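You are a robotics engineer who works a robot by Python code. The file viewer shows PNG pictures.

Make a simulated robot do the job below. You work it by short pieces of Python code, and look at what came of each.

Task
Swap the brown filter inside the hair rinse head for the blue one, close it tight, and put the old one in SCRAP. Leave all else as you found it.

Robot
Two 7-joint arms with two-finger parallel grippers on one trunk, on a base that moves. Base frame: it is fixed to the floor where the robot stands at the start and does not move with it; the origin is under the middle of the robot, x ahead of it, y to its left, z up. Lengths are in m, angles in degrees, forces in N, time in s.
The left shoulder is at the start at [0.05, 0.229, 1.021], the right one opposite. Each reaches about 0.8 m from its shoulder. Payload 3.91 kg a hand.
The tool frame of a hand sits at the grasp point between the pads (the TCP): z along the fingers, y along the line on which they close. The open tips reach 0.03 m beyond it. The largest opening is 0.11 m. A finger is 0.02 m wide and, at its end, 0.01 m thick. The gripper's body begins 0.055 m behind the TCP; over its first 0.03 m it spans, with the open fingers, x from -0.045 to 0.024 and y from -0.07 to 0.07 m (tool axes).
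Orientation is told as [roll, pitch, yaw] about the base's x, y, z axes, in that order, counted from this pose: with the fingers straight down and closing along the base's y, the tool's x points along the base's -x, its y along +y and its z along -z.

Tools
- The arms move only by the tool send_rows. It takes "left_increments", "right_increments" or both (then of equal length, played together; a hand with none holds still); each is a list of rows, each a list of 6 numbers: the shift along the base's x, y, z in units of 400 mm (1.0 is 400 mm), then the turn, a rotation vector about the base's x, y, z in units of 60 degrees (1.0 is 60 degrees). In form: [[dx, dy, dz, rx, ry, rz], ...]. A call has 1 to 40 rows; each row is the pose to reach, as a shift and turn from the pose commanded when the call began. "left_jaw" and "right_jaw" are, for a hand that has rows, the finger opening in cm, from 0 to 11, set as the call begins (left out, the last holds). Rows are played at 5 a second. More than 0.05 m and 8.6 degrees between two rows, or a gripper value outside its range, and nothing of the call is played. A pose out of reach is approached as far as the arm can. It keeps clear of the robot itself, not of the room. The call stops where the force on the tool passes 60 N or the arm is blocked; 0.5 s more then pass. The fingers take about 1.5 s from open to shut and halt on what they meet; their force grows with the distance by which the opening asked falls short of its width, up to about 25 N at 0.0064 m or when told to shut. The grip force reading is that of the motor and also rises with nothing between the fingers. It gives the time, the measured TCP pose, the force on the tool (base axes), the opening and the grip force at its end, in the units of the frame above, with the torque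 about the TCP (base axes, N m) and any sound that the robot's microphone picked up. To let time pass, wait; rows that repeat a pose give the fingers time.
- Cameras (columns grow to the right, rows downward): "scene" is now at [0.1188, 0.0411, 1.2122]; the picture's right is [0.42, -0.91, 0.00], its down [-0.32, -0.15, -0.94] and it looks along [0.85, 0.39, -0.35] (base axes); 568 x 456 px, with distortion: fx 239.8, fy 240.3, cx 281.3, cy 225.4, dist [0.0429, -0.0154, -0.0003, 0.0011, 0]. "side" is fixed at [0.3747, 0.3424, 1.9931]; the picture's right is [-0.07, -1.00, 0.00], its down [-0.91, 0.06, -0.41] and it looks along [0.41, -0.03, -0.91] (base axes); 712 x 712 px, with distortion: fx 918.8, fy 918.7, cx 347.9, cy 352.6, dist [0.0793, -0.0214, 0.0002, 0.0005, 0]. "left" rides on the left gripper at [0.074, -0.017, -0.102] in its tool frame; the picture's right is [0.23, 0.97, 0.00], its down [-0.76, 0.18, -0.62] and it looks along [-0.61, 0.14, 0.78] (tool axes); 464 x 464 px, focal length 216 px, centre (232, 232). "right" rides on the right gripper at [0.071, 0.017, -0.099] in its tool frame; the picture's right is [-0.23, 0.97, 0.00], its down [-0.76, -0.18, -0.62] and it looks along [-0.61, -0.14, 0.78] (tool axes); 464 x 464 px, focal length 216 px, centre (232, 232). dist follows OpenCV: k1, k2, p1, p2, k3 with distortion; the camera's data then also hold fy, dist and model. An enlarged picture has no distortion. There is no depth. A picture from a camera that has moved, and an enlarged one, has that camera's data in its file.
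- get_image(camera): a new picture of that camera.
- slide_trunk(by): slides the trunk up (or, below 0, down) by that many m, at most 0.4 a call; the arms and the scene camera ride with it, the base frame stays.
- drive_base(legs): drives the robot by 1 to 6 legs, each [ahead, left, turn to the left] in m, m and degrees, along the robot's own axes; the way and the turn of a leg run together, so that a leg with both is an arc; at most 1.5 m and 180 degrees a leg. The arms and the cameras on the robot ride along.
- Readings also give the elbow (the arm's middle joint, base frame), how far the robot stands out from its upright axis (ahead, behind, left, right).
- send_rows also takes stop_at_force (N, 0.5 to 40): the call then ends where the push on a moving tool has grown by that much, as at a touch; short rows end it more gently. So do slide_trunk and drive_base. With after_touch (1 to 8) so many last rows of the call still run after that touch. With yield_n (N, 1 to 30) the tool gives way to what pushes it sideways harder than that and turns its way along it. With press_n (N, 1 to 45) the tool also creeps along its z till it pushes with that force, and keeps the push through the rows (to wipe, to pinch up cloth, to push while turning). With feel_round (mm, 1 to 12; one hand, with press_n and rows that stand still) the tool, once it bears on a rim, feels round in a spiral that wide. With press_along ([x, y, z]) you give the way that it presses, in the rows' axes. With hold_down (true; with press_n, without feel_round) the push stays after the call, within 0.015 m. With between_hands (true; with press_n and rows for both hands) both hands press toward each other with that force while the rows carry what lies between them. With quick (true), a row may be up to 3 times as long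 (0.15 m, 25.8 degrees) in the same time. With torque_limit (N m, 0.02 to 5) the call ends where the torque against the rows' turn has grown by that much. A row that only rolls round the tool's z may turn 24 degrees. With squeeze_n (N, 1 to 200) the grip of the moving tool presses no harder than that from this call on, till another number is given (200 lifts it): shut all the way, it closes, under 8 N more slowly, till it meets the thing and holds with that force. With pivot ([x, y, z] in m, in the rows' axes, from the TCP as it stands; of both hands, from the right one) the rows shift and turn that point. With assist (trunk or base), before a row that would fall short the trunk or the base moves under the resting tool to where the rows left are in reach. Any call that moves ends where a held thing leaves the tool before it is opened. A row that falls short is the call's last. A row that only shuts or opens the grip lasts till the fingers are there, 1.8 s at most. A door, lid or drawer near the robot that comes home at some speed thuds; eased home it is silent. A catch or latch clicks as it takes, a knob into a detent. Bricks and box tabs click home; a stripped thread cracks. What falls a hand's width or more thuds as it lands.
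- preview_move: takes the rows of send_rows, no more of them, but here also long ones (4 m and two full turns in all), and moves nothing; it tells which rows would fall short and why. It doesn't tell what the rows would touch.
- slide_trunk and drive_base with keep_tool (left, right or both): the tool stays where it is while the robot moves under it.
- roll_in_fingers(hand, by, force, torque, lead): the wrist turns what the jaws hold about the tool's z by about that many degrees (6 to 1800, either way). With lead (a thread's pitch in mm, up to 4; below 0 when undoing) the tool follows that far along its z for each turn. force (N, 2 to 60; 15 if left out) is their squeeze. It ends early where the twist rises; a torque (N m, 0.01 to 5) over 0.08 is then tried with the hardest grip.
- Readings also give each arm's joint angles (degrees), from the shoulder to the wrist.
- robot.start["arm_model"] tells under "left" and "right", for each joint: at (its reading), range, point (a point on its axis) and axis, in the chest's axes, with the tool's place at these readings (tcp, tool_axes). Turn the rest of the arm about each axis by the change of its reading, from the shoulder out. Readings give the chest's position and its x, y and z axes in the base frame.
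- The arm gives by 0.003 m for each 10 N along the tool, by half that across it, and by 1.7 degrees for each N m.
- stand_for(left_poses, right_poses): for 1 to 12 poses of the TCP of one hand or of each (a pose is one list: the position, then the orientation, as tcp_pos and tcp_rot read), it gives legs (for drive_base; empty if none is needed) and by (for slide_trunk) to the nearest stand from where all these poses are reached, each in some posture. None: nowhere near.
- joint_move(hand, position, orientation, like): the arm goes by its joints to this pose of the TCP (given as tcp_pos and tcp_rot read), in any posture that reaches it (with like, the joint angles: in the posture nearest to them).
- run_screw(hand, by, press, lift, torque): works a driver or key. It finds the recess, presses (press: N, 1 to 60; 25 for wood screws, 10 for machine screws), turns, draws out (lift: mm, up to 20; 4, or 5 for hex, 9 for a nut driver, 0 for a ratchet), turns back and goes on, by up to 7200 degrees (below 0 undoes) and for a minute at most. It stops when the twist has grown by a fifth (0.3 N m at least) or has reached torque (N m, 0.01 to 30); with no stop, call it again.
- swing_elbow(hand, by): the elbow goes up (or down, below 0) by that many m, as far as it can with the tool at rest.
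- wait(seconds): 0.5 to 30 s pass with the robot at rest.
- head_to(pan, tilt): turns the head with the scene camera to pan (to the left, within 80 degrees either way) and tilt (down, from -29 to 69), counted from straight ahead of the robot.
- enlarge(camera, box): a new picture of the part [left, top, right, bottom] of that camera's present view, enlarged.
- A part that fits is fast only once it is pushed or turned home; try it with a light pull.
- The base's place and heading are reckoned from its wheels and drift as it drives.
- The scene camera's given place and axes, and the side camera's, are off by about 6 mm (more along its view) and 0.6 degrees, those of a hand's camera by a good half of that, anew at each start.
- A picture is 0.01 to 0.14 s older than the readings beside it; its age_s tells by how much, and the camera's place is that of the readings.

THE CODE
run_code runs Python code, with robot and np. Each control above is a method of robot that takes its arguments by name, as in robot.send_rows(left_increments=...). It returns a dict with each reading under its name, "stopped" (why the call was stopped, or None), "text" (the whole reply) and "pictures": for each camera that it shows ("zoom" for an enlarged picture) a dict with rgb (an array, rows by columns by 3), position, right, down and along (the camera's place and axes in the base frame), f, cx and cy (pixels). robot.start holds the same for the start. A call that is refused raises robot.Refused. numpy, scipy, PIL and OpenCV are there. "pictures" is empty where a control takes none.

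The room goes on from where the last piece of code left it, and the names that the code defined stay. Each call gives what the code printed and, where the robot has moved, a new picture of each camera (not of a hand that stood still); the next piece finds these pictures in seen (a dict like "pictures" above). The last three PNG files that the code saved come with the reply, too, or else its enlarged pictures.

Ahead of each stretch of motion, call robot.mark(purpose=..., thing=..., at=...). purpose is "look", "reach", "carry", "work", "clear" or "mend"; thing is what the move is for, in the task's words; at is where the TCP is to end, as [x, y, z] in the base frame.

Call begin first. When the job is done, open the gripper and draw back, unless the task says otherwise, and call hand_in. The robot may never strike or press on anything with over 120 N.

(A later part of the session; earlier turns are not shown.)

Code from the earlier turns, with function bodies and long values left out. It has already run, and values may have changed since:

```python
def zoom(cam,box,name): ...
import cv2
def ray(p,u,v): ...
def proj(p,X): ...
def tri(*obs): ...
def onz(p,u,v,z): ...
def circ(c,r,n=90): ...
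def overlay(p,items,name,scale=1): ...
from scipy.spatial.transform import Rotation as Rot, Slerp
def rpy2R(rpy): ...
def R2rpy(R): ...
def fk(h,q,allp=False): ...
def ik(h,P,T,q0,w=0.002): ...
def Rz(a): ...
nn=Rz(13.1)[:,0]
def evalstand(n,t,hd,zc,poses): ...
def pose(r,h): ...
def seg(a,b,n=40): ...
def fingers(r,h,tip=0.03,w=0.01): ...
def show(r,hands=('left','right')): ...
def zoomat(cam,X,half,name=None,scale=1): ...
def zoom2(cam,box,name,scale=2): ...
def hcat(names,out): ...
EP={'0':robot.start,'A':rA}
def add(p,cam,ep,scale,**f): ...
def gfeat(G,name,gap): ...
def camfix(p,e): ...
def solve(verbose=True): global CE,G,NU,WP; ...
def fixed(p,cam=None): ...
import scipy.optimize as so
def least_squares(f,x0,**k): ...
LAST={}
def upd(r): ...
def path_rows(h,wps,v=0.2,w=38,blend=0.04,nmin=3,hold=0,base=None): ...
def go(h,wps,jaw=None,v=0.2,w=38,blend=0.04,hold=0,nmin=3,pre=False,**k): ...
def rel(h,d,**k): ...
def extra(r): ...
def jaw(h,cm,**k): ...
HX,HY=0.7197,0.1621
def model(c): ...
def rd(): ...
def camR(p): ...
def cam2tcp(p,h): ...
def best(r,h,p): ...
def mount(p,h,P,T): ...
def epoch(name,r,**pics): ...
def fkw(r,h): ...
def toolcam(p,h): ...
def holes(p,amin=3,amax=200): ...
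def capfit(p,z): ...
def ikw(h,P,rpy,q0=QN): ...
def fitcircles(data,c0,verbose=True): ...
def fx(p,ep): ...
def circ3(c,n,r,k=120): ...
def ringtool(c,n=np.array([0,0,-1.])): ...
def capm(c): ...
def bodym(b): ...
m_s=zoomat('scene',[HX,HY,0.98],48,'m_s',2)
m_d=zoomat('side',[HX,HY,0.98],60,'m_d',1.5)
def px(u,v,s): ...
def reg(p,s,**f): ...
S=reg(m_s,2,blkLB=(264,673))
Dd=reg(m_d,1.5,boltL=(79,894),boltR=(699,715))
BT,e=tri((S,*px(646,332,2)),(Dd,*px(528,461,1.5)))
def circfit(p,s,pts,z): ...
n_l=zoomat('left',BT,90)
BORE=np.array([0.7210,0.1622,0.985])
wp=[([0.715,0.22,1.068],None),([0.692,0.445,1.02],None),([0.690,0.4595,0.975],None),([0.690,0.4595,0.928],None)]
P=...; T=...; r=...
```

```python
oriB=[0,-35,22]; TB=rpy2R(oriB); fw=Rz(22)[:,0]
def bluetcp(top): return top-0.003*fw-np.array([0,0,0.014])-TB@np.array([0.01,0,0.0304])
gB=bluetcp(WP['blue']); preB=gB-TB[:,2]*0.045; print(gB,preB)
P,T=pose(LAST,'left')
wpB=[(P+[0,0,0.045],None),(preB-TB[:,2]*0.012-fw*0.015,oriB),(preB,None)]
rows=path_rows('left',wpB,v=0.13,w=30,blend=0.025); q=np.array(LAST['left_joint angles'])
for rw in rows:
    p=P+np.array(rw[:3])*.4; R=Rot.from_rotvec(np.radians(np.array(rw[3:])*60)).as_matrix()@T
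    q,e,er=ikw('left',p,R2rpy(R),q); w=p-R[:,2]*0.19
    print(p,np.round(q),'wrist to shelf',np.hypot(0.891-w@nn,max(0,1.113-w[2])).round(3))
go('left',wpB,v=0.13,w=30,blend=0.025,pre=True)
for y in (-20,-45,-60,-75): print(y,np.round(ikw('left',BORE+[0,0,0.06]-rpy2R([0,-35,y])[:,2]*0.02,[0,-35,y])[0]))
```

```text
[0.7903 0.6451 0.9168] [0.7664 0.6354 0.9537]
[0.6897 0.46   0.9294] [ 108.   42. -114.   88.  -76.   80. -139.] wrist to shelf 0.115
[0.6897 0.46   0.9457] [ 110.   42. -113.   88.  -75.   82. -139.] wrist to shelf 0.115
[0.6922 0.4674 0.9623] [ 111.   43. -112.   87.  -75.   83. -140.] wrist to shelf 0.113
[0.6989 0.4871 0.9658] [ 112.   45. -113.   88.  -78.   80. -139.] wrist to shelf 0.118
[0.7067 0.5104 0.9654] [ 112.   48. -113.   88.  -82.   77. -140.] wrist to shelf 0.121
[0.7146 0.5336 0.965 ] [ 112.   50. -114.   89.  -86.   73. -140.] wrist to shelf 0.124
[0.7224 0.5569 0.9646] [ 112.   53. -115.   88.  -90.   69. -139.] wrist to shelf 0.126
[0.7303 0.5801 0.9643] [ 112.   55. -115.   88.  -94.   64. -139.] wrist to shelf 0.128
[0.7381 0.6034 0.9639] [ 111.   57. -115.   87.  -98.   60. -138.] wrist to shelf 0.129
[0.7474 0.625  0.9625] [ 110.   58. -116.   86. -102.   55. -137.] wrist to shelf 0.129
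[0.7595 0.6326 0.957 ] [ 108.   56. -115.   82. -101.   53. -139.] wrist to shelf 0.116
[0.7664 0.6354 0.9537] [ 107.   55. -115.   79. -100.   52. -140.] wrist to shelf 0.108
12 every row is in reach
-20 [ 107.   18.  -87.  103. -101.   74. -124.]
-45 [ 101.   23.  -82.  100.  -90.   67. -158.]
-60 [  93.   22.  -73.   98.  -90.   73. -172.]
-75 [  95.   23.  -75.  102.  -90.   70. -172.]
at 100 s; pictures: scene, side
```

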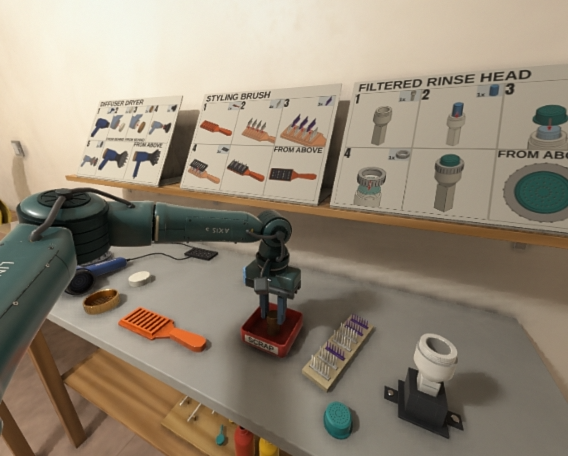

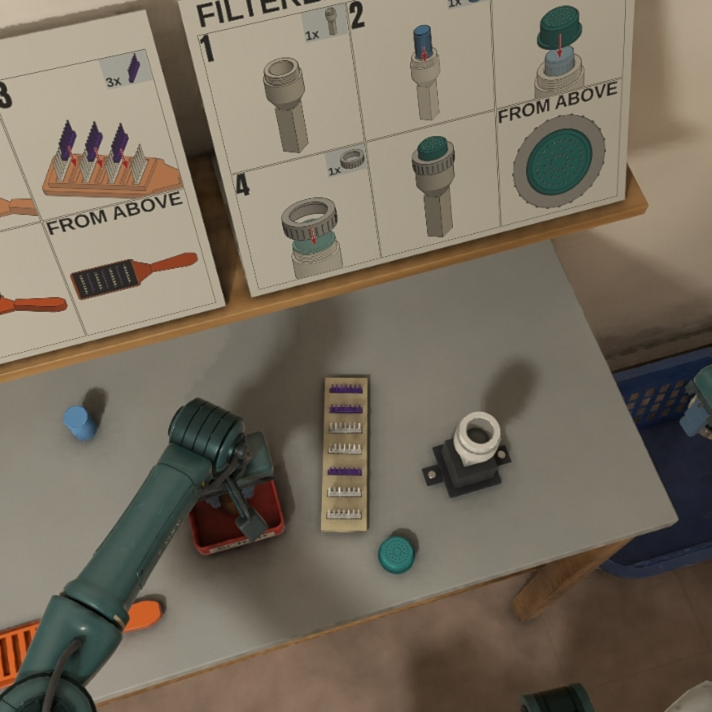

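```python
robot.mark(purpose='clear',thing='brown filter',at=[0.69,0.46,0.966])
r=jaw('left',4.8)
robot.mark(purpose='reach',thing='blue filter',at=[float(x) for x in gB])
r=go('left',wpB,v=0.12,w=28,blend=0.02); rQ=r
q_l=zoomat('left',WP['blue']-[0,0,0.015],70,'q_l',2); q_s=zoomat('scene',WP['blue']+[0,0,0.04],55,'q_s',2); q_d=zoomat('side',WP['blue'],70,'q_d',1.5)
```

```text
clock 100.5 stopped None
left [0.6897, 0.4599, 0.9211] [0.1, 0.1, 12.8] F [0.0, -0.7, -0.3] M [-0.01, 0.0, -0.01] gap 0.0479 0.0 q [107.6, 42.3, -113.9, 88.4, -76.6, 78.9, -138.0]
  | left_mean force: [-0.08, 0.16, 0.16]
  | right_mean force: [0.32, -0.15, -0.43]
  | left joints allow a turn about the tool's z of: [30.0, -320.0]
  | chest position: [0.2424, 0.1092, 1.1012]
clock 103.5 stopped None
left [0.7656, 0.6357, 0.9554] [0.2, -35.1, 22.2] F [-0.1, -0.6, 0.3] M [0.0, 0.01, -0.01] gap 0.0479 0.2 q [107.3, 54.6, -114.4, 79.5, -100.3, 53.2, -139.9]
  | left joints allow a turn about the tool's z of: [30.0, -310.0]
  | chest position: [0.2422, 0.1086, 1.0981]
at 103 s; pictures: scene, left, side, q_l.png, q_s.png, q_d.png
```

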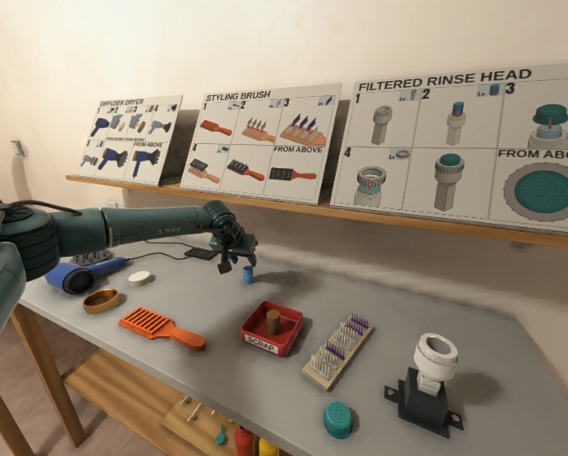

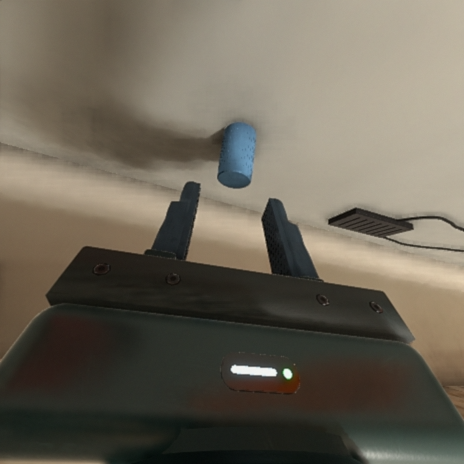

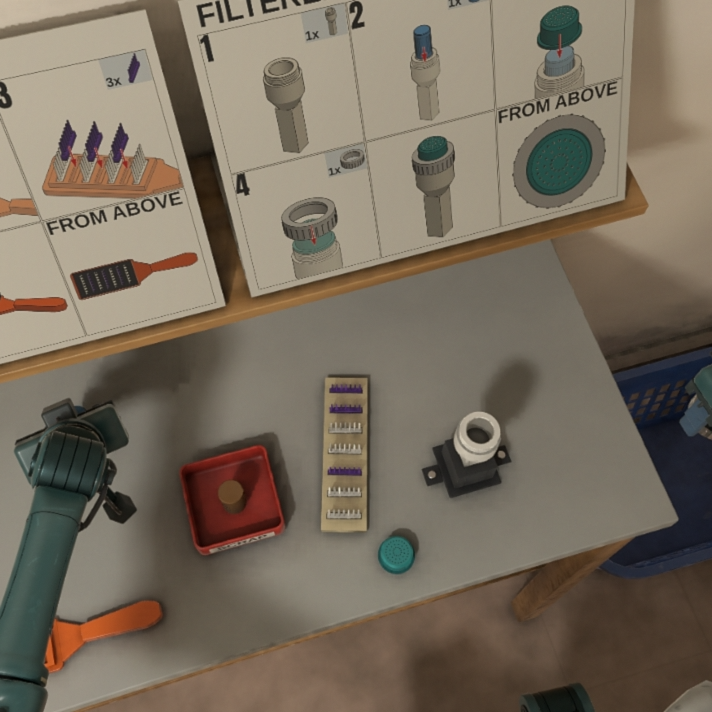

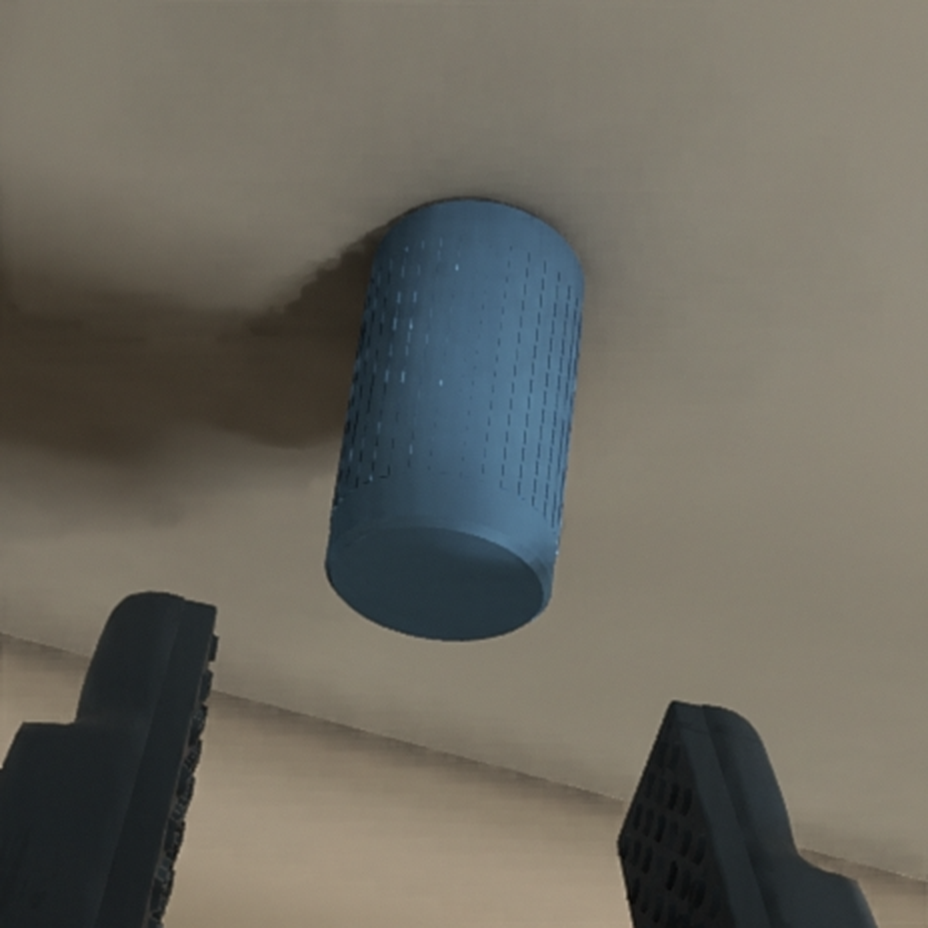

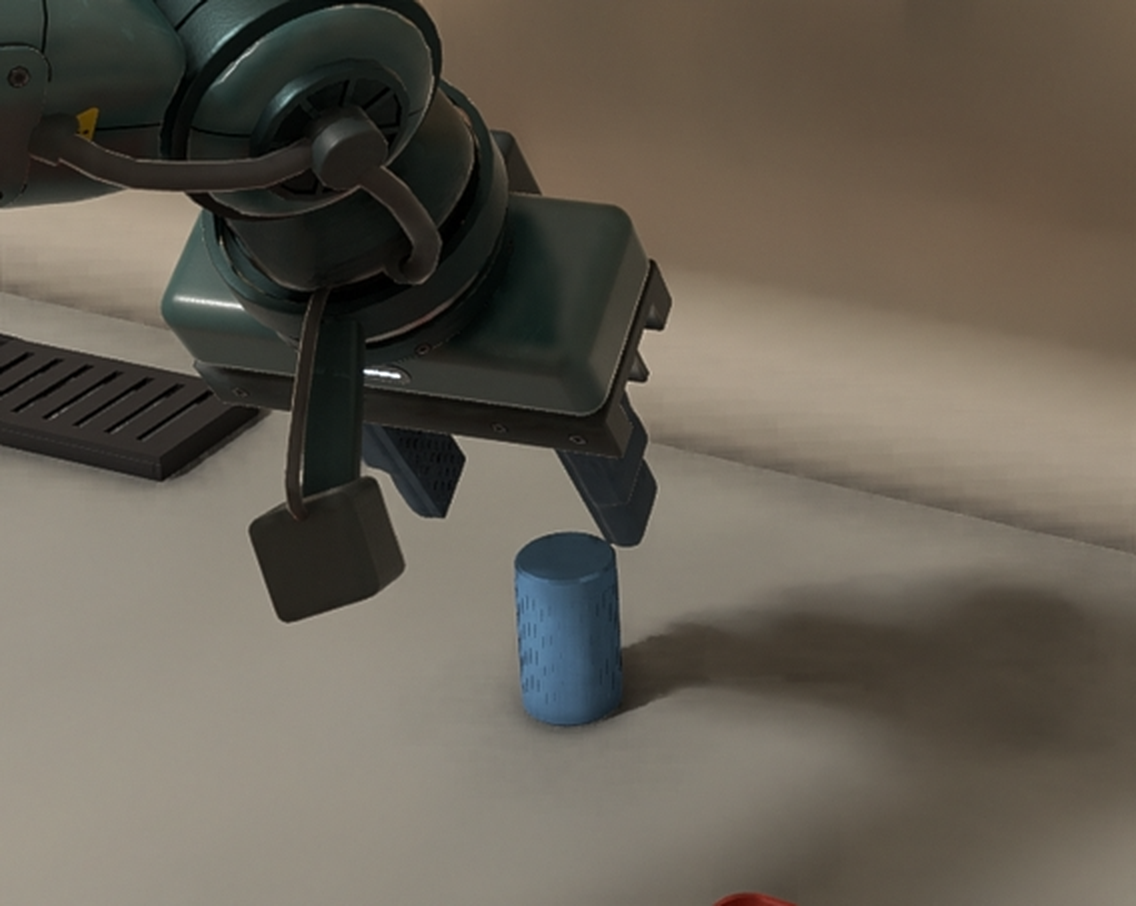

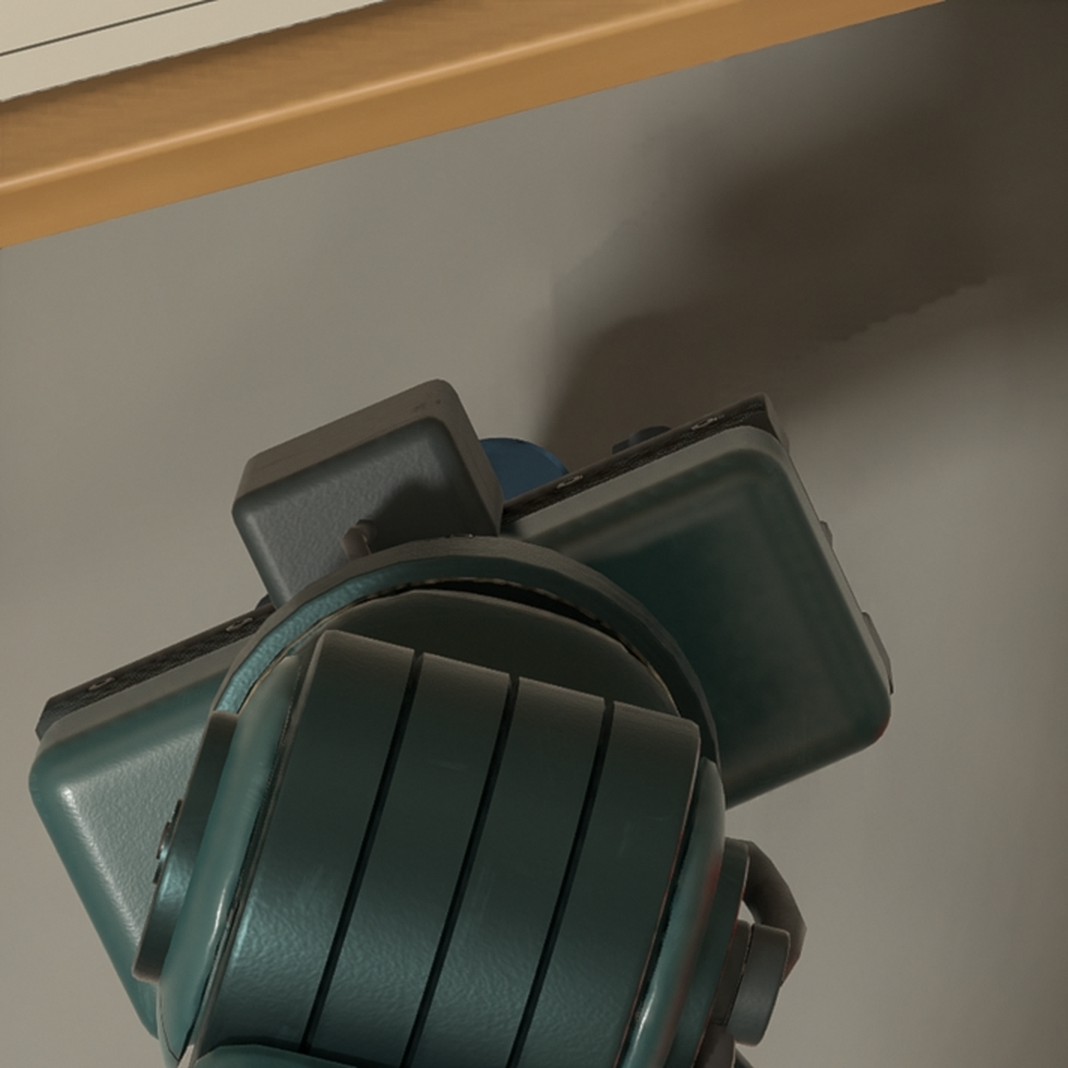

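```python
Dm=reg(m_d,1.5,boltL=(79,894),boltR=(699,715)); print('top r',circfit(Dm,1.5,[(418,455),(440,392),(520,358),(600,389),(638,465),(610,535),(535,565),(455,535)],0.9992))
EP['Q']={k:v for k,v in rQ.items() if k!='pictures'}; mount(q_l,'left',*pose(rQ,'left'))
add(q_l,'left','Q',2,blue=(436,586)); add(q_s,'scene','Q',2,blue=(565,556),gl_s3=(240,393),gl_s1=(500,427),gl_s0=(577,439))
add(q_d,'side','Q',1.5) 
solve(False); print(WP['blue'],NU['Q','left'],NU['Q','scene'])
PQ=np.array(rQ['left_tcp_pos'])+NU['Q','left'][:3]
q=dict(q_l); mount(q,'left',PQ,Rot.from_rotvec(NU['Q','left'][3:]).as_matrix()@pose(rQ,'left')[1])
def filt(top,n=np.array([0,0,1.])): return [(circ3(top,n,0.0138),'yellow'),(circ3(top-n*.001,n,0.0147),'yellow'),(circ3(top-n*.049,n,0.0147),'red')]
overlay(fixed(q),filt(WP['blue']),'o1',2)
print(bluetcp(WP['blue'])-PQ)
```

```text
reg shift mm [[-0.1  -0.07 -0.02]
 [ 0.01  0.02  0.  ]]
top r (array([0.7213, 0.1619]), np.float64(0.0140106072594128))
[0.8019 0.6515 0.8992] [ 0.0004 -0.0006 -0.0003 -0.0002 -0.0001  0.0001] [-0.0001  0.      0.      0.0001  0.0001  0.    ]
[ 0.0246  0.0118 -0.0393]
at 103 s; pictures: o1.png
```

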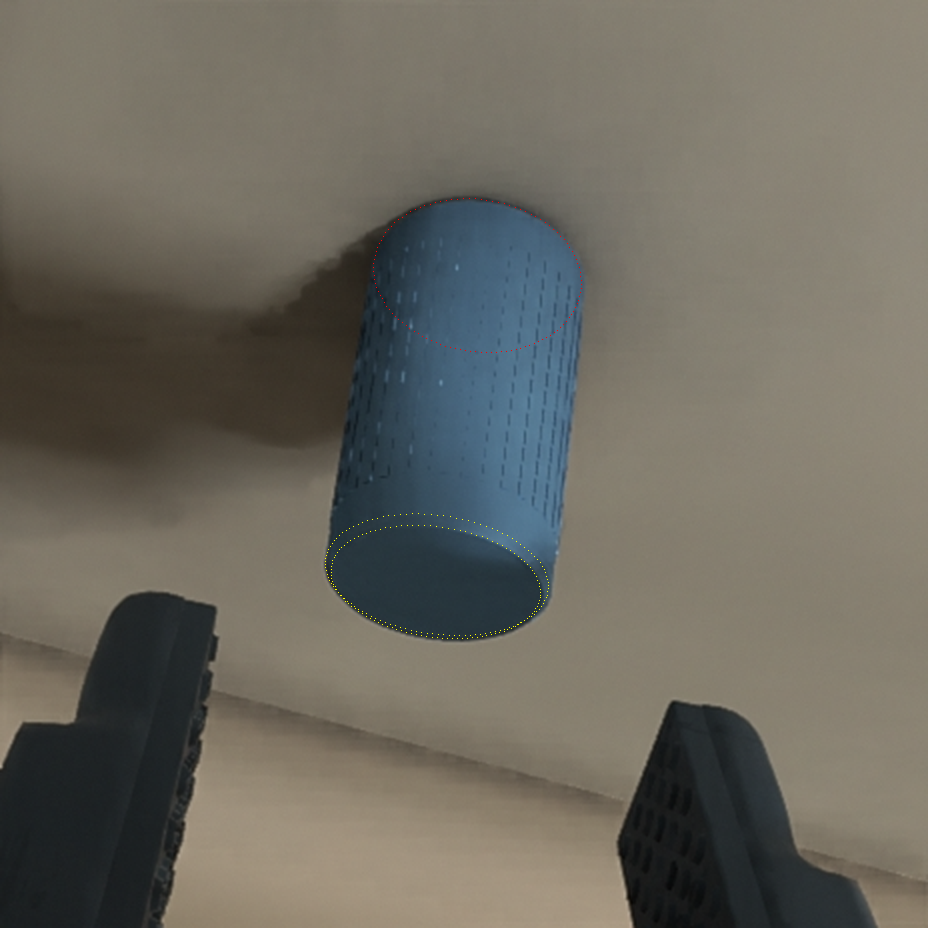

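```python
def filt(top,n=np.array([0,0,1.])): return [(circ3(top,n,0.014),'yellow'),(circ3(top-n*.001,n,0.015),'yellow'),(circ3(top-n*.049,n,0.015),'red')]
P,T=pose(LAST,'left')
r=go('left',[(P+bluetcp(WP['blue'])-PQ,[0,-35.1,22.2])],v=0.06,jaw=4.2); rR=r
r_l=zoomat('left',WP['blue']-[0,0,0.015],70)
P,T=pose(LAST,'left'); mount(r_l,'left',P,T)
overlay(fixed(r_l),filt(WP['blue'])+fingers(LAST,'left',0.0304),'o1',2)
print(bluetcp(WP['blue'])-P)
```

```text
clock 104.9 stopped None
left [0.7908, 0.6465, 0.9144] [0.2, -35.1, 22.1] F [-0.1, 0.0, -0.2] M [-0.01, -0.04, 0.0] gap 0.0417 0.0 q [100.6, 49.9, -113.9, 70.4, -98.9, 47.7, -142.9]
  | left joints allow a turn about the tool's z of: [30.0, -320.0]
  | chest position: [0.2422, 0.1085, 1.0981]
[-0.0003  0.0004  0.0015]
at 105 s; pictures: scene, left, side, o1.png
```

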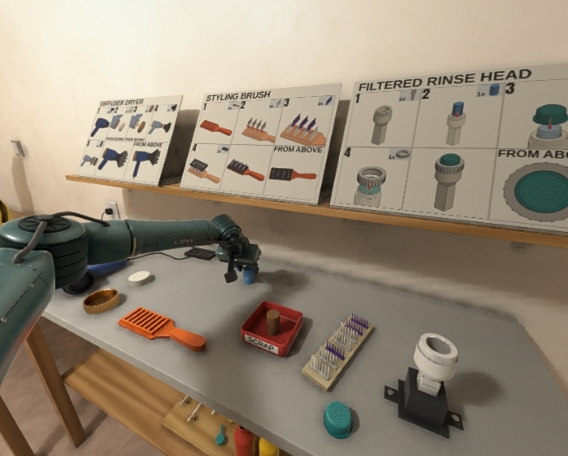

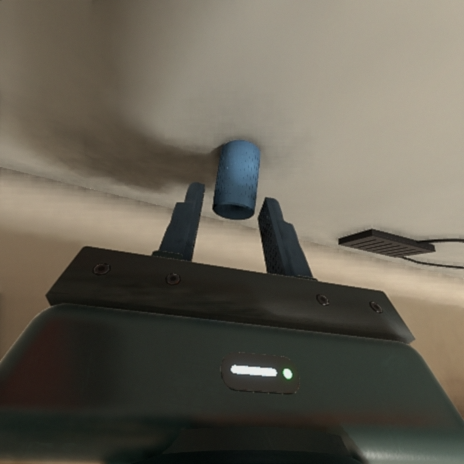

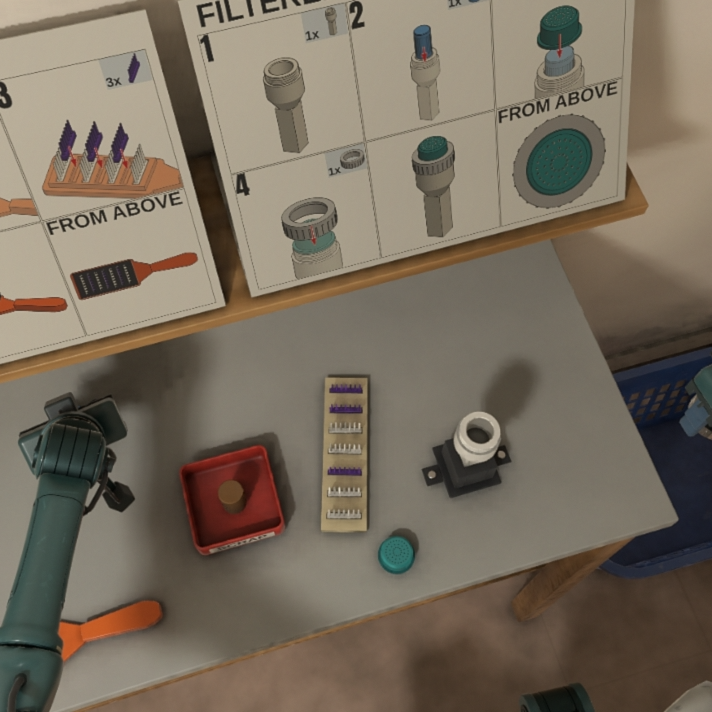

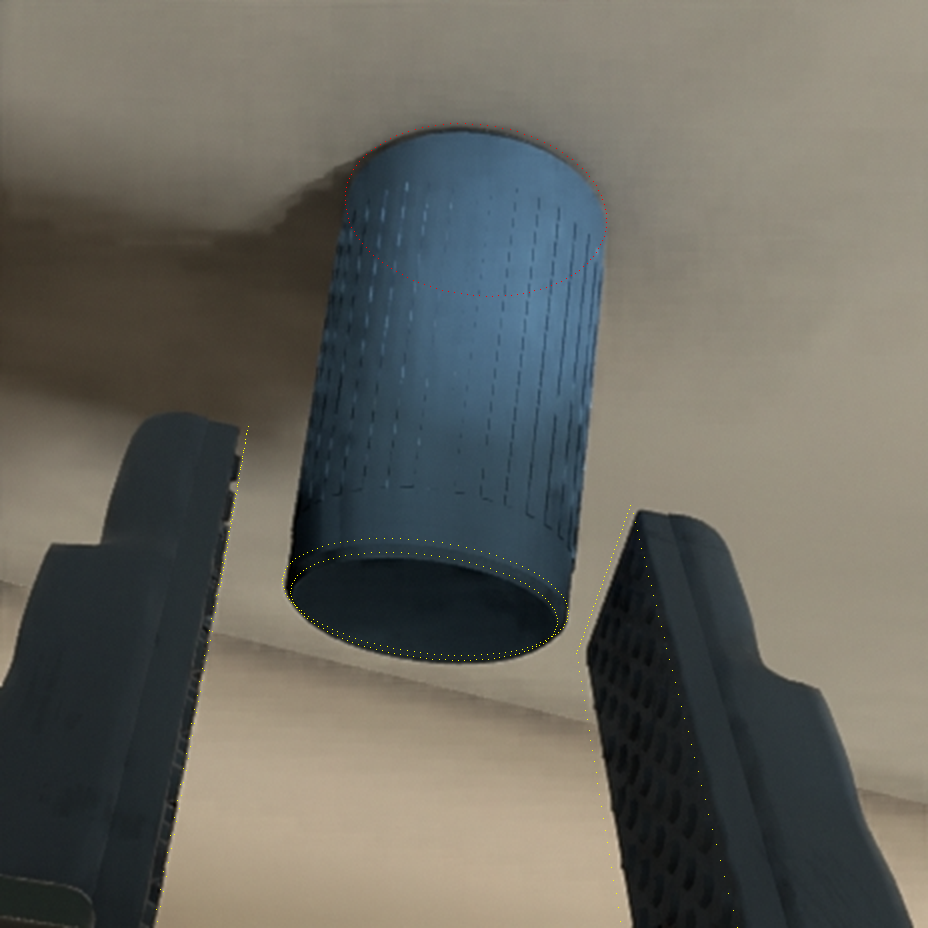

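```python
r=jaw('left',0,squeeze_n=18); rBG=r
PBG,TBG=pose(LAST,'left')
s0_l=robot.enlarge(camera='left',box=[165,110,305,250])['pictures']['zoom']; s0_l['cam']='left'
oriI=[0.2,-35.1,-40]; TI=rpy2R(oriI)
topT=TBG.T@(WP['blue']+[0,0,0.0006]-PBG); axT=TBG.T@np.array([0,0,1.]); print(topT,axT)
def instcp(h): return BORE+np.array([0,0,h+0.05])-TI@topT
robot.mark(purpose='carry',thing='blue filter',at=[float(x) for x in instcp(-0.033)])
if 0.026<r['left_finger_gap']<0.031:
    r=go('left',[(PBG+[0,0,0.02]-fw*0.004,None),(PBG+[0,0,0.06]-fw*0.06,None)],v=0.07,blend=0.015)
s_l=robot.enlarge(camera='left',box=[165,110,305,250])['pictures']['zoom']; s_l['cam']='left'
overlay(toolcam(s0_l,'left'),filt(topT,axT),'t1',1.5); overlay(toolcam(s_l,'left'),filt(topT,axT),'t2',1.5); hcat(['t1','t2'],'o1')
```

```text
clock 106.2 stopped None
left [0.7908, 0.6465, 0.9145] [0.0, -35.0, 21.8] F [0.2, -0.5, -0.8] M [0.01, -0.01, 0.0] gap 0.029 15.0 q [100.5, 50.1, -113.8, 70.4, -98.5, 47.4, -143.6]
  | left_mean force: [-0.06, -0.16, -0.01]
  | right_mean force: [0.03, 0.17, -0.18]
  | left joints allow a turn about the tool's z of: [30.0, -320.0]
  | chest position: [0.2421, 0.1085, 1.0981]
[-0.0015  0.0005  0.019 ] [-0.5736  0.     -0.8192]
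clock 108.3 stopped None
left [0.7349, 0.6238, 0.9745] [0.0, -35.2, 21.8] F [0.2, 0.6, 0.4] M [-0.01, -0.02, 0.0] gap 0.029 15.7 q [111.6, 60.2, -114.6, 89.0, -102.5, 56.9, -137.1]
  | left joints allow a turn about the tool's z of: [30.0, -310.0]
  | chest position: [0.2419, 0.1085, 1.1012]
at 108 s; pictures: scene, left, side, o1.png
```

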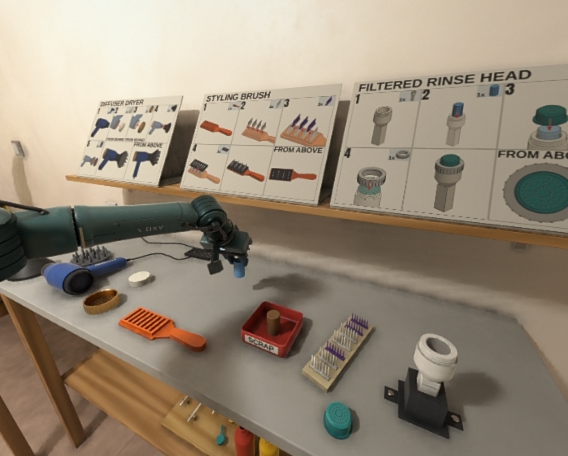

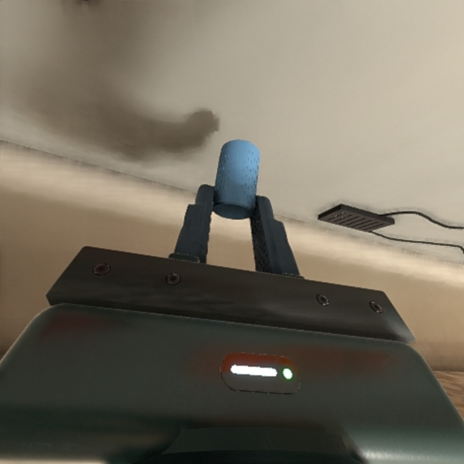

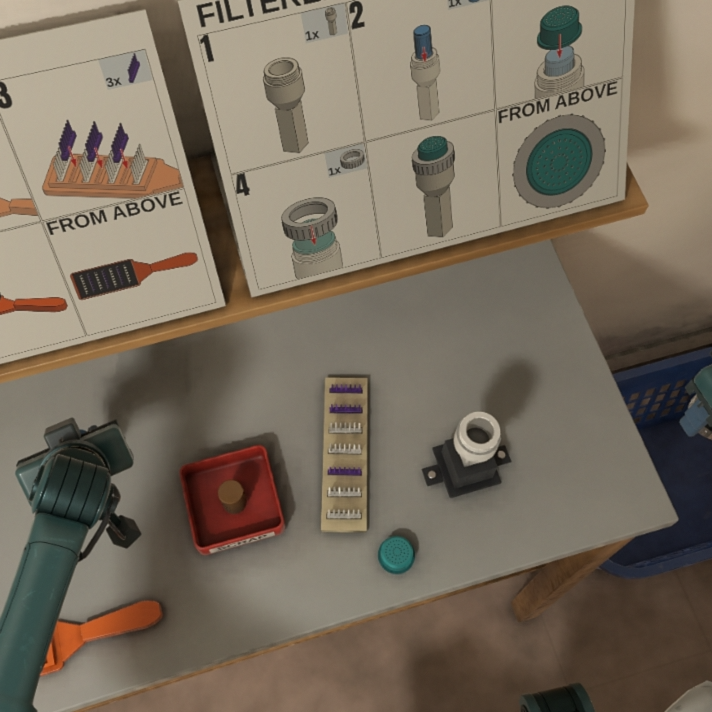

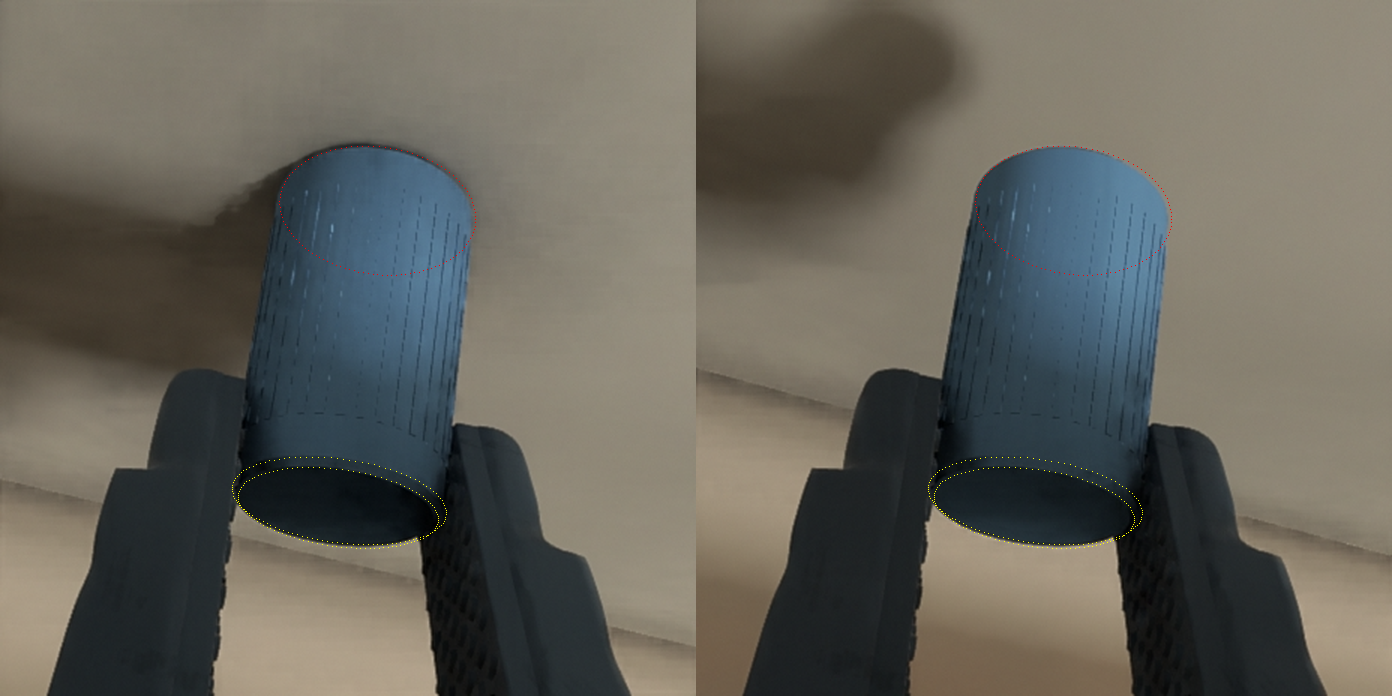

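```python
topT[1]=0.0002; oriI=[0,-35,-40]; TI=rpy2R(oriI)
wp=[([0.695,0.42,1.06],[0,-35,-8]),(instcp(0.03),oriI),(instcp(0.006),None)]
rows=path_rows('left',wp,v=0.13,w=25,blend=0.025); pv=robot.preview_move(left_increments=rows); print(len(rows),pv['text'])
if 'every row' in pv['text']:
    r=go('left',wp,v=0.13,w=25,blend=0.025); rT=r
    t_s=zoomat('scene',BORE+[0,0,0.0],75,'t_s',2); t_l=zoomat('left',BORE,95,'t_l',2); t_r=zoomat('right',BORE,60,'t_r',2)
```

```text
22 every row is in reach
clock 113.2 stopped None
left [0.7125, 0.1686, 1.0548] [0.1, -35.0, -40.1] F [-0.1, 0.2, -1.5] M [0.02, 0.0, 0.02] gap 0.029 14.7 q [114.2, 22.4, -98.2, 101.4, -84.2, 55.6, -150.7]
  | left joints allow a turn about the tool's z of: [20.0, -360.0]
  | chest position: [0.2408, 0.1086, 1.1007]
at 113 s; pictures: scene, left, side, t_s.png, t_l.png, t_r.png
```

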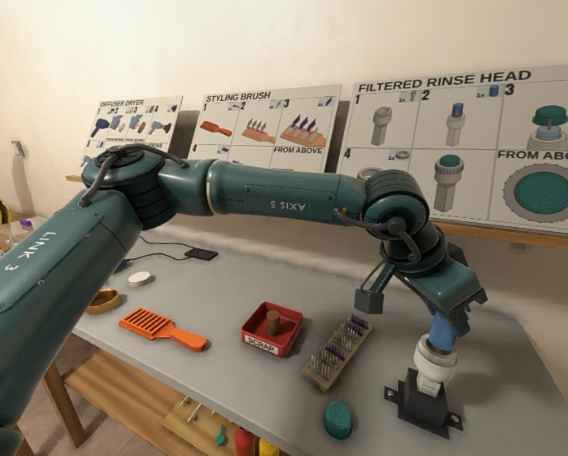

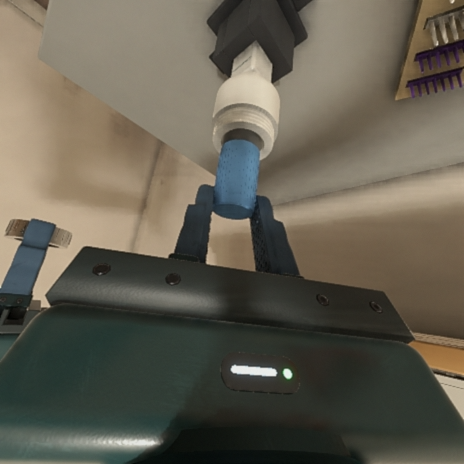

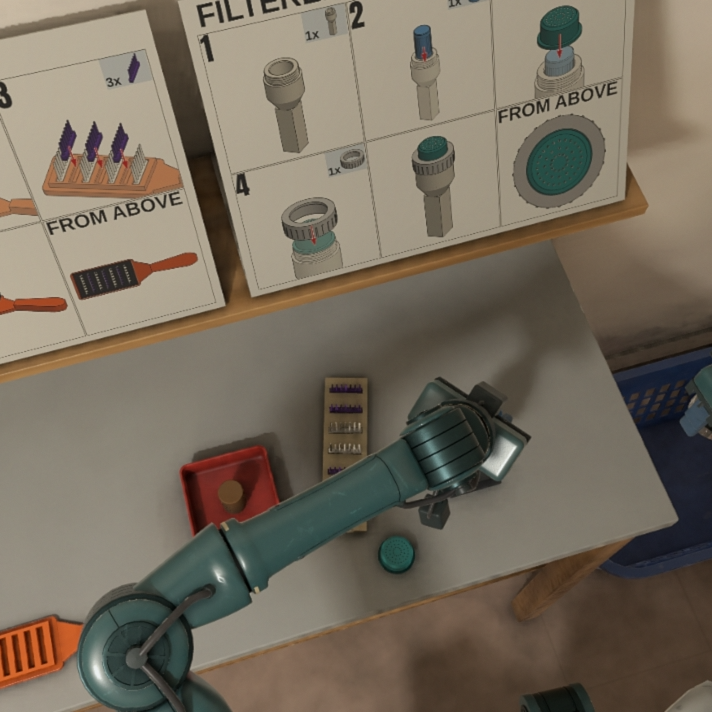

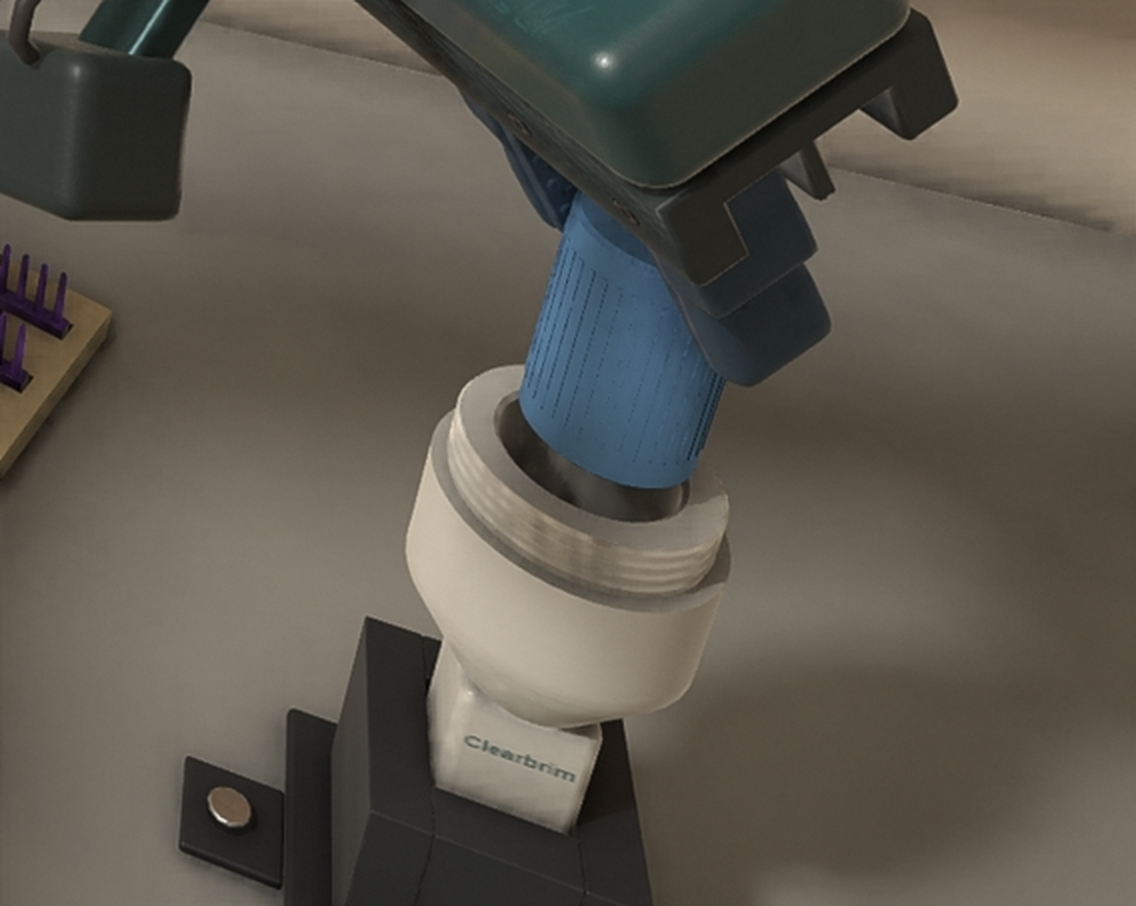

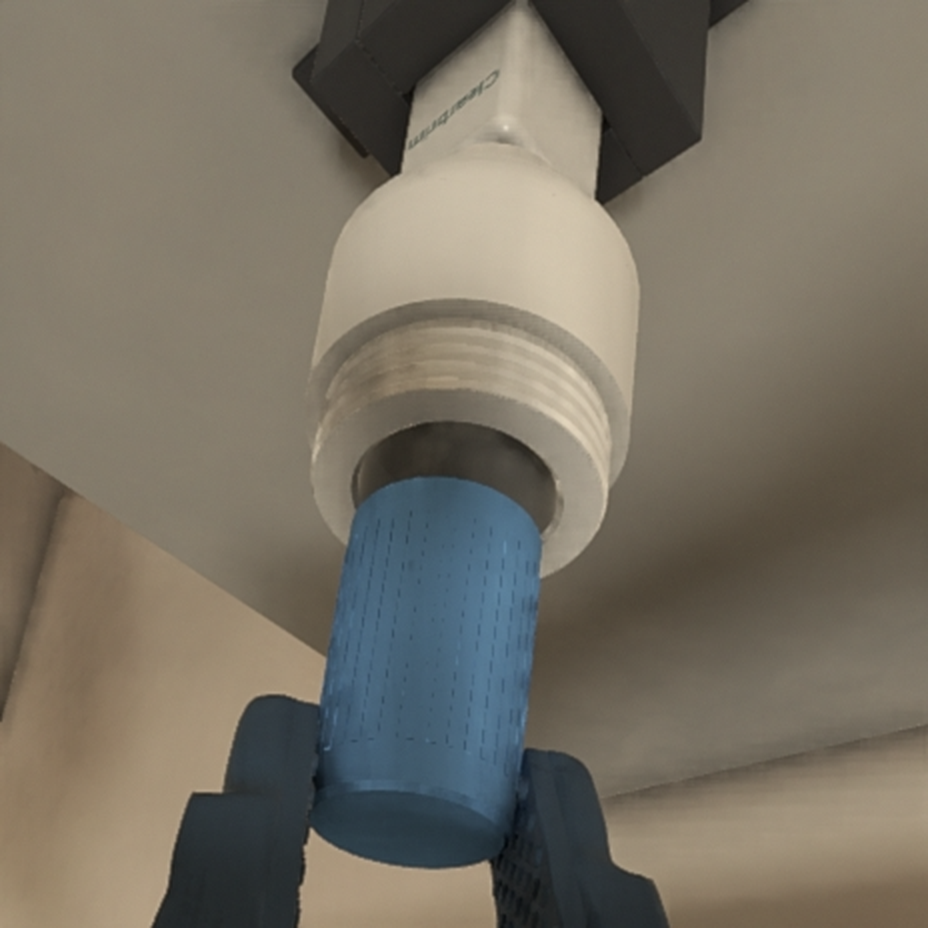

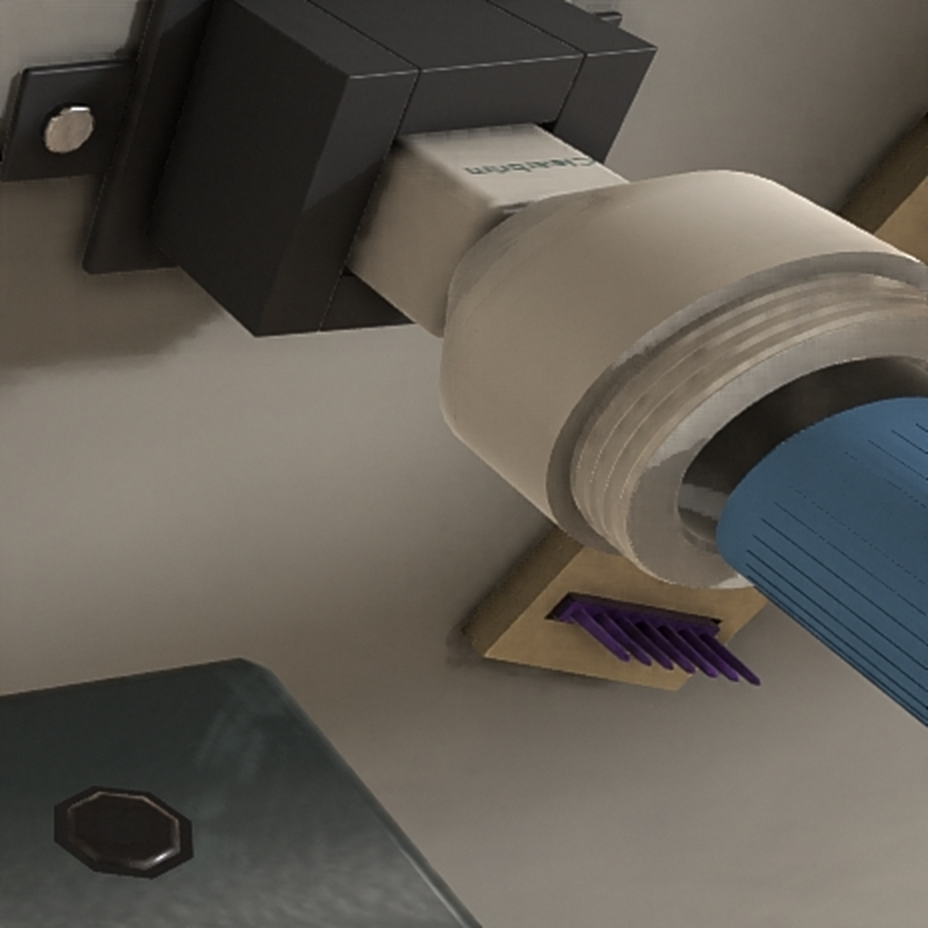

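```python
def regcirc(q,s,pts,c,rad):
    q=dict(q); o0=np.array(q['position']); d=c-o0; d/=np.linalg.norm(d); a=np.cross(d,[0,0,1]); a/=np.linalg.norm(a); b=np.cross(d,a)
    def f(x):
        q['position']=o0+(a*x[0]+b*x[1])*1e-3
        return [(np.linalg.norm(onz(q,*px(u,v,s),c[2])-c)-rad)*1e3 for u,v in pts]
    r_=so.least_squares(f,[0,0]); f(r_.x); print('reg',r_.x,np.std(r_.fun).round(2),np.mean(r_.fun).round(2)); return q
mount(t_l,'left',*pose(rT,'left')); mount(t_r,'right',*pose(rT,'right'))
S=regcirc(fixed(t_s),2,[(519,390),(499,402),(494,420),(512,460),(550,494),(600,517),(640,522),(675,514),(690,492)],BORE,.0166)
Ll=regcirc(fixed(t_l),2,[(351,490),(360,458),(390,434),(445,421),(500,432),(545,462),(565,502),(556,532)],BORE,.0166)
Rr=regcirc(fixed(t_r),2,[(920,358),(880,357),(820,370),(750,406),(700,452),(677,500),(688,537),(712,553)],BORE,.0166)
def edgepts(p,mask,keep):
    cs,_=cv2.findContours(cv2.resize(mask.astype(np.float32),None,fx=2,fy=2,interpolation=cv2.INTER_LINEAR).__gt__(0).astype(np.uint8),cv2.RETR_EXTERNAL,cv2.CHAIN_APPROX_NONE)
    c=max(cs,key=len)[:,0,:].astype(float); return np.array([px(u,v,2) for u,v in c[::6] if keep(u,v)])
def bluem(p):
    im=p['rgb'].astype(float); return im[...,2]-im[...,0]-14
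E=[(S,edgepts(t_s,bluem(t_s),lambda u,v:v>400 or (u<560 and v>260))),(Ll,edgepts(t_l,bluem(t_l),lambda u,v:v<680)),(Rr,edgepts(t_r,bluem(t_r)-100*(t_r['rgb'][...,1]<t_r['rgb'][...,0]*0.8),lambda u,v:u<920 and u>712 and v<u-160))]
def silfit(E,prof,x0):
    def f(x):
        n=np.array([x[3],x[4],1.]); n/=np.linalg.norm(n); out=[]
        X=np.vstack([circ3(x[:3]+n*h,n,rad,72) for h,rad in prof])
        for q,pts in E:
            hull=cv2.convexHull(proj(q,X).astype(np.float32)); sc=np.linalg.norm(x[:3]-q['position'])/q['f']*1e3
            out+=[cv2.pointPolygonTest(hull,(float(u),float(v)),True)*sc for u,v in pts]
        return np.array(out)
    sc=np.array([1e-3]*3+[.02]*2)
    r_=so.least_squares(lambda y:f(x0+(y-10)*sc),np.full(5,10.),diff_step=5e-3,loss='soft_l1',f_scale=0.3); x=x0+(r_.x-10)*sc
    print('fit',x[:3],'tilt deg',np.degrees(x[3:]),'rms',np.std(r_.fun).round(2),np.mean(r_.fun).round(2),len(r_.fun)); return x
xb=silfit(E,[(0,.014),(.001,.015),(.049,.015)],np.r_[BORE+[0,0,.006],0,0]); print('offset mm',(xb[:3]-BORE)*1000)
nb=np.r_[xb[3:],1]; nb/=np.linalg.norm(nb); it=filt(xb[:3]+nb*.05,nb)+[(circ(BORE,.0166),'lime')]
overlay(S,it,'t1',1.5); overlay(Rr,it,'t2',1.5); hcat(['t1','t2'],'o1')
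P,T=pose(rT,'left'); print('expected bottom',P+T@(topT-axT*.05),'corner z',(P+T@[.01,0,.0304])[2])
```

```text
reg [ 0.3707 -0.445 ] 0.17 0.06
reg [ 0.1077 -0.4305] 0.12 0.03
reg [ 0.9792 -2.2663] 0.11 0.02
fit [0.7214 0.161  0.9913] tilt deg [ 0.234  -0.0899] rms 0.2 0.05 228
offset mm [ 0.4103 -1.2043  6.3134]
expected bottom [0.722  0.161  0.9901] corner z 1.0241620514183478
at 113 s; pictures: o1.png
```

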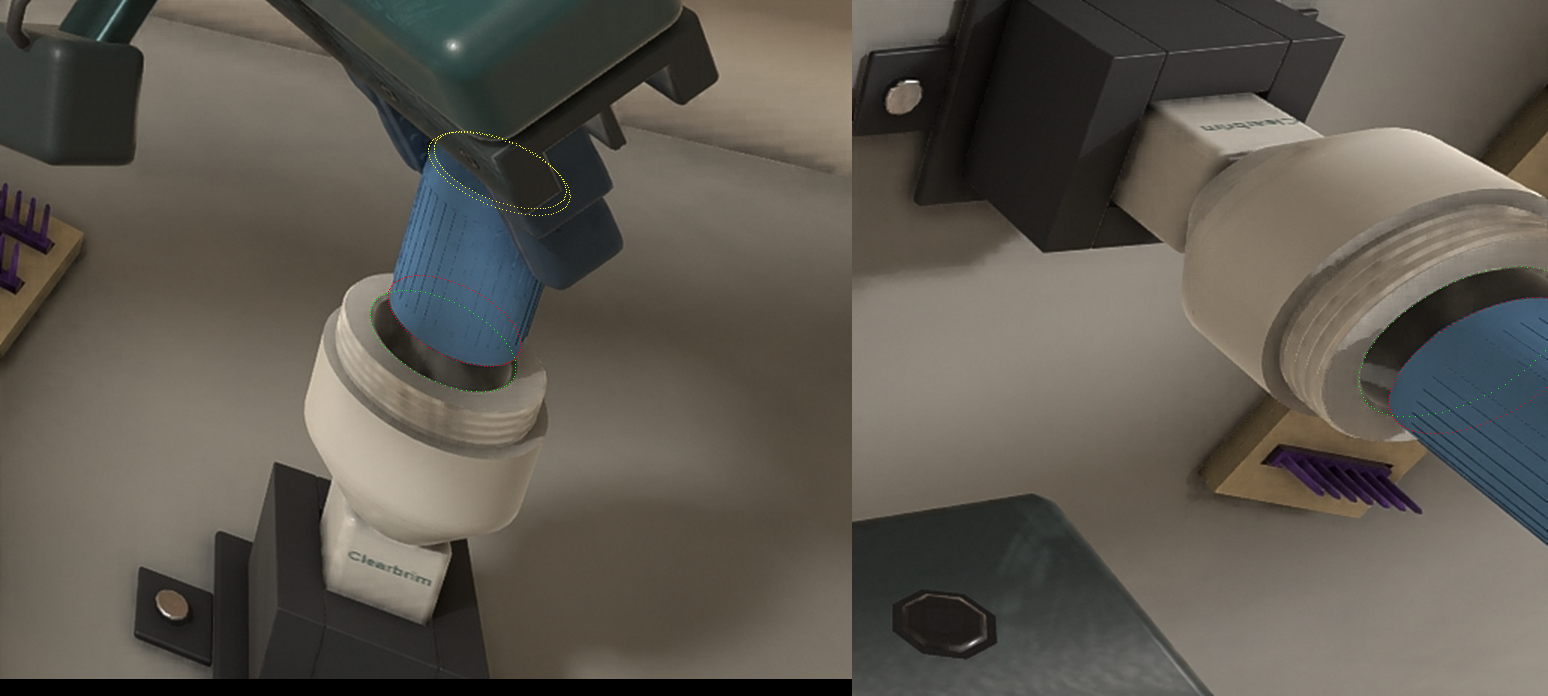

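```python
P,T=pose(LAST,'left'); c=np.array([-0.0004,0.0012,0])
r=go('left',[(P+c+[0,0,-0.002],None),(P+c+[0,0,-0.039],None)],v=0.018,blend=0.001,stop_at_force=3.5); rU=r
u_s=zoomat('scene',BORE,75,'u_s',1.5); u_l=zoomat('left',BORE,95,'u_l',1.5); hcat(['u_s','u_l'],'o1')
```

```text
clock 116.2 stopped None
left [0.7121, 0.1711, 1.017] [0.0, -35.0, -40.1] F [-1.3, 0.2, -0.5] M [0.02, 0.01, 0.01] gap 0.029 15.0 q [111.8, 22.6, -101.9, 103.4, -88.8, 51.5, -148.3]
  | left joints allow a turn about the tool's z of: [20.0, -320.0]
  | chest position: [0.2418, 0.1084, 1.1002]
at 116 s; pictures: scene, left, side, o1.png
```

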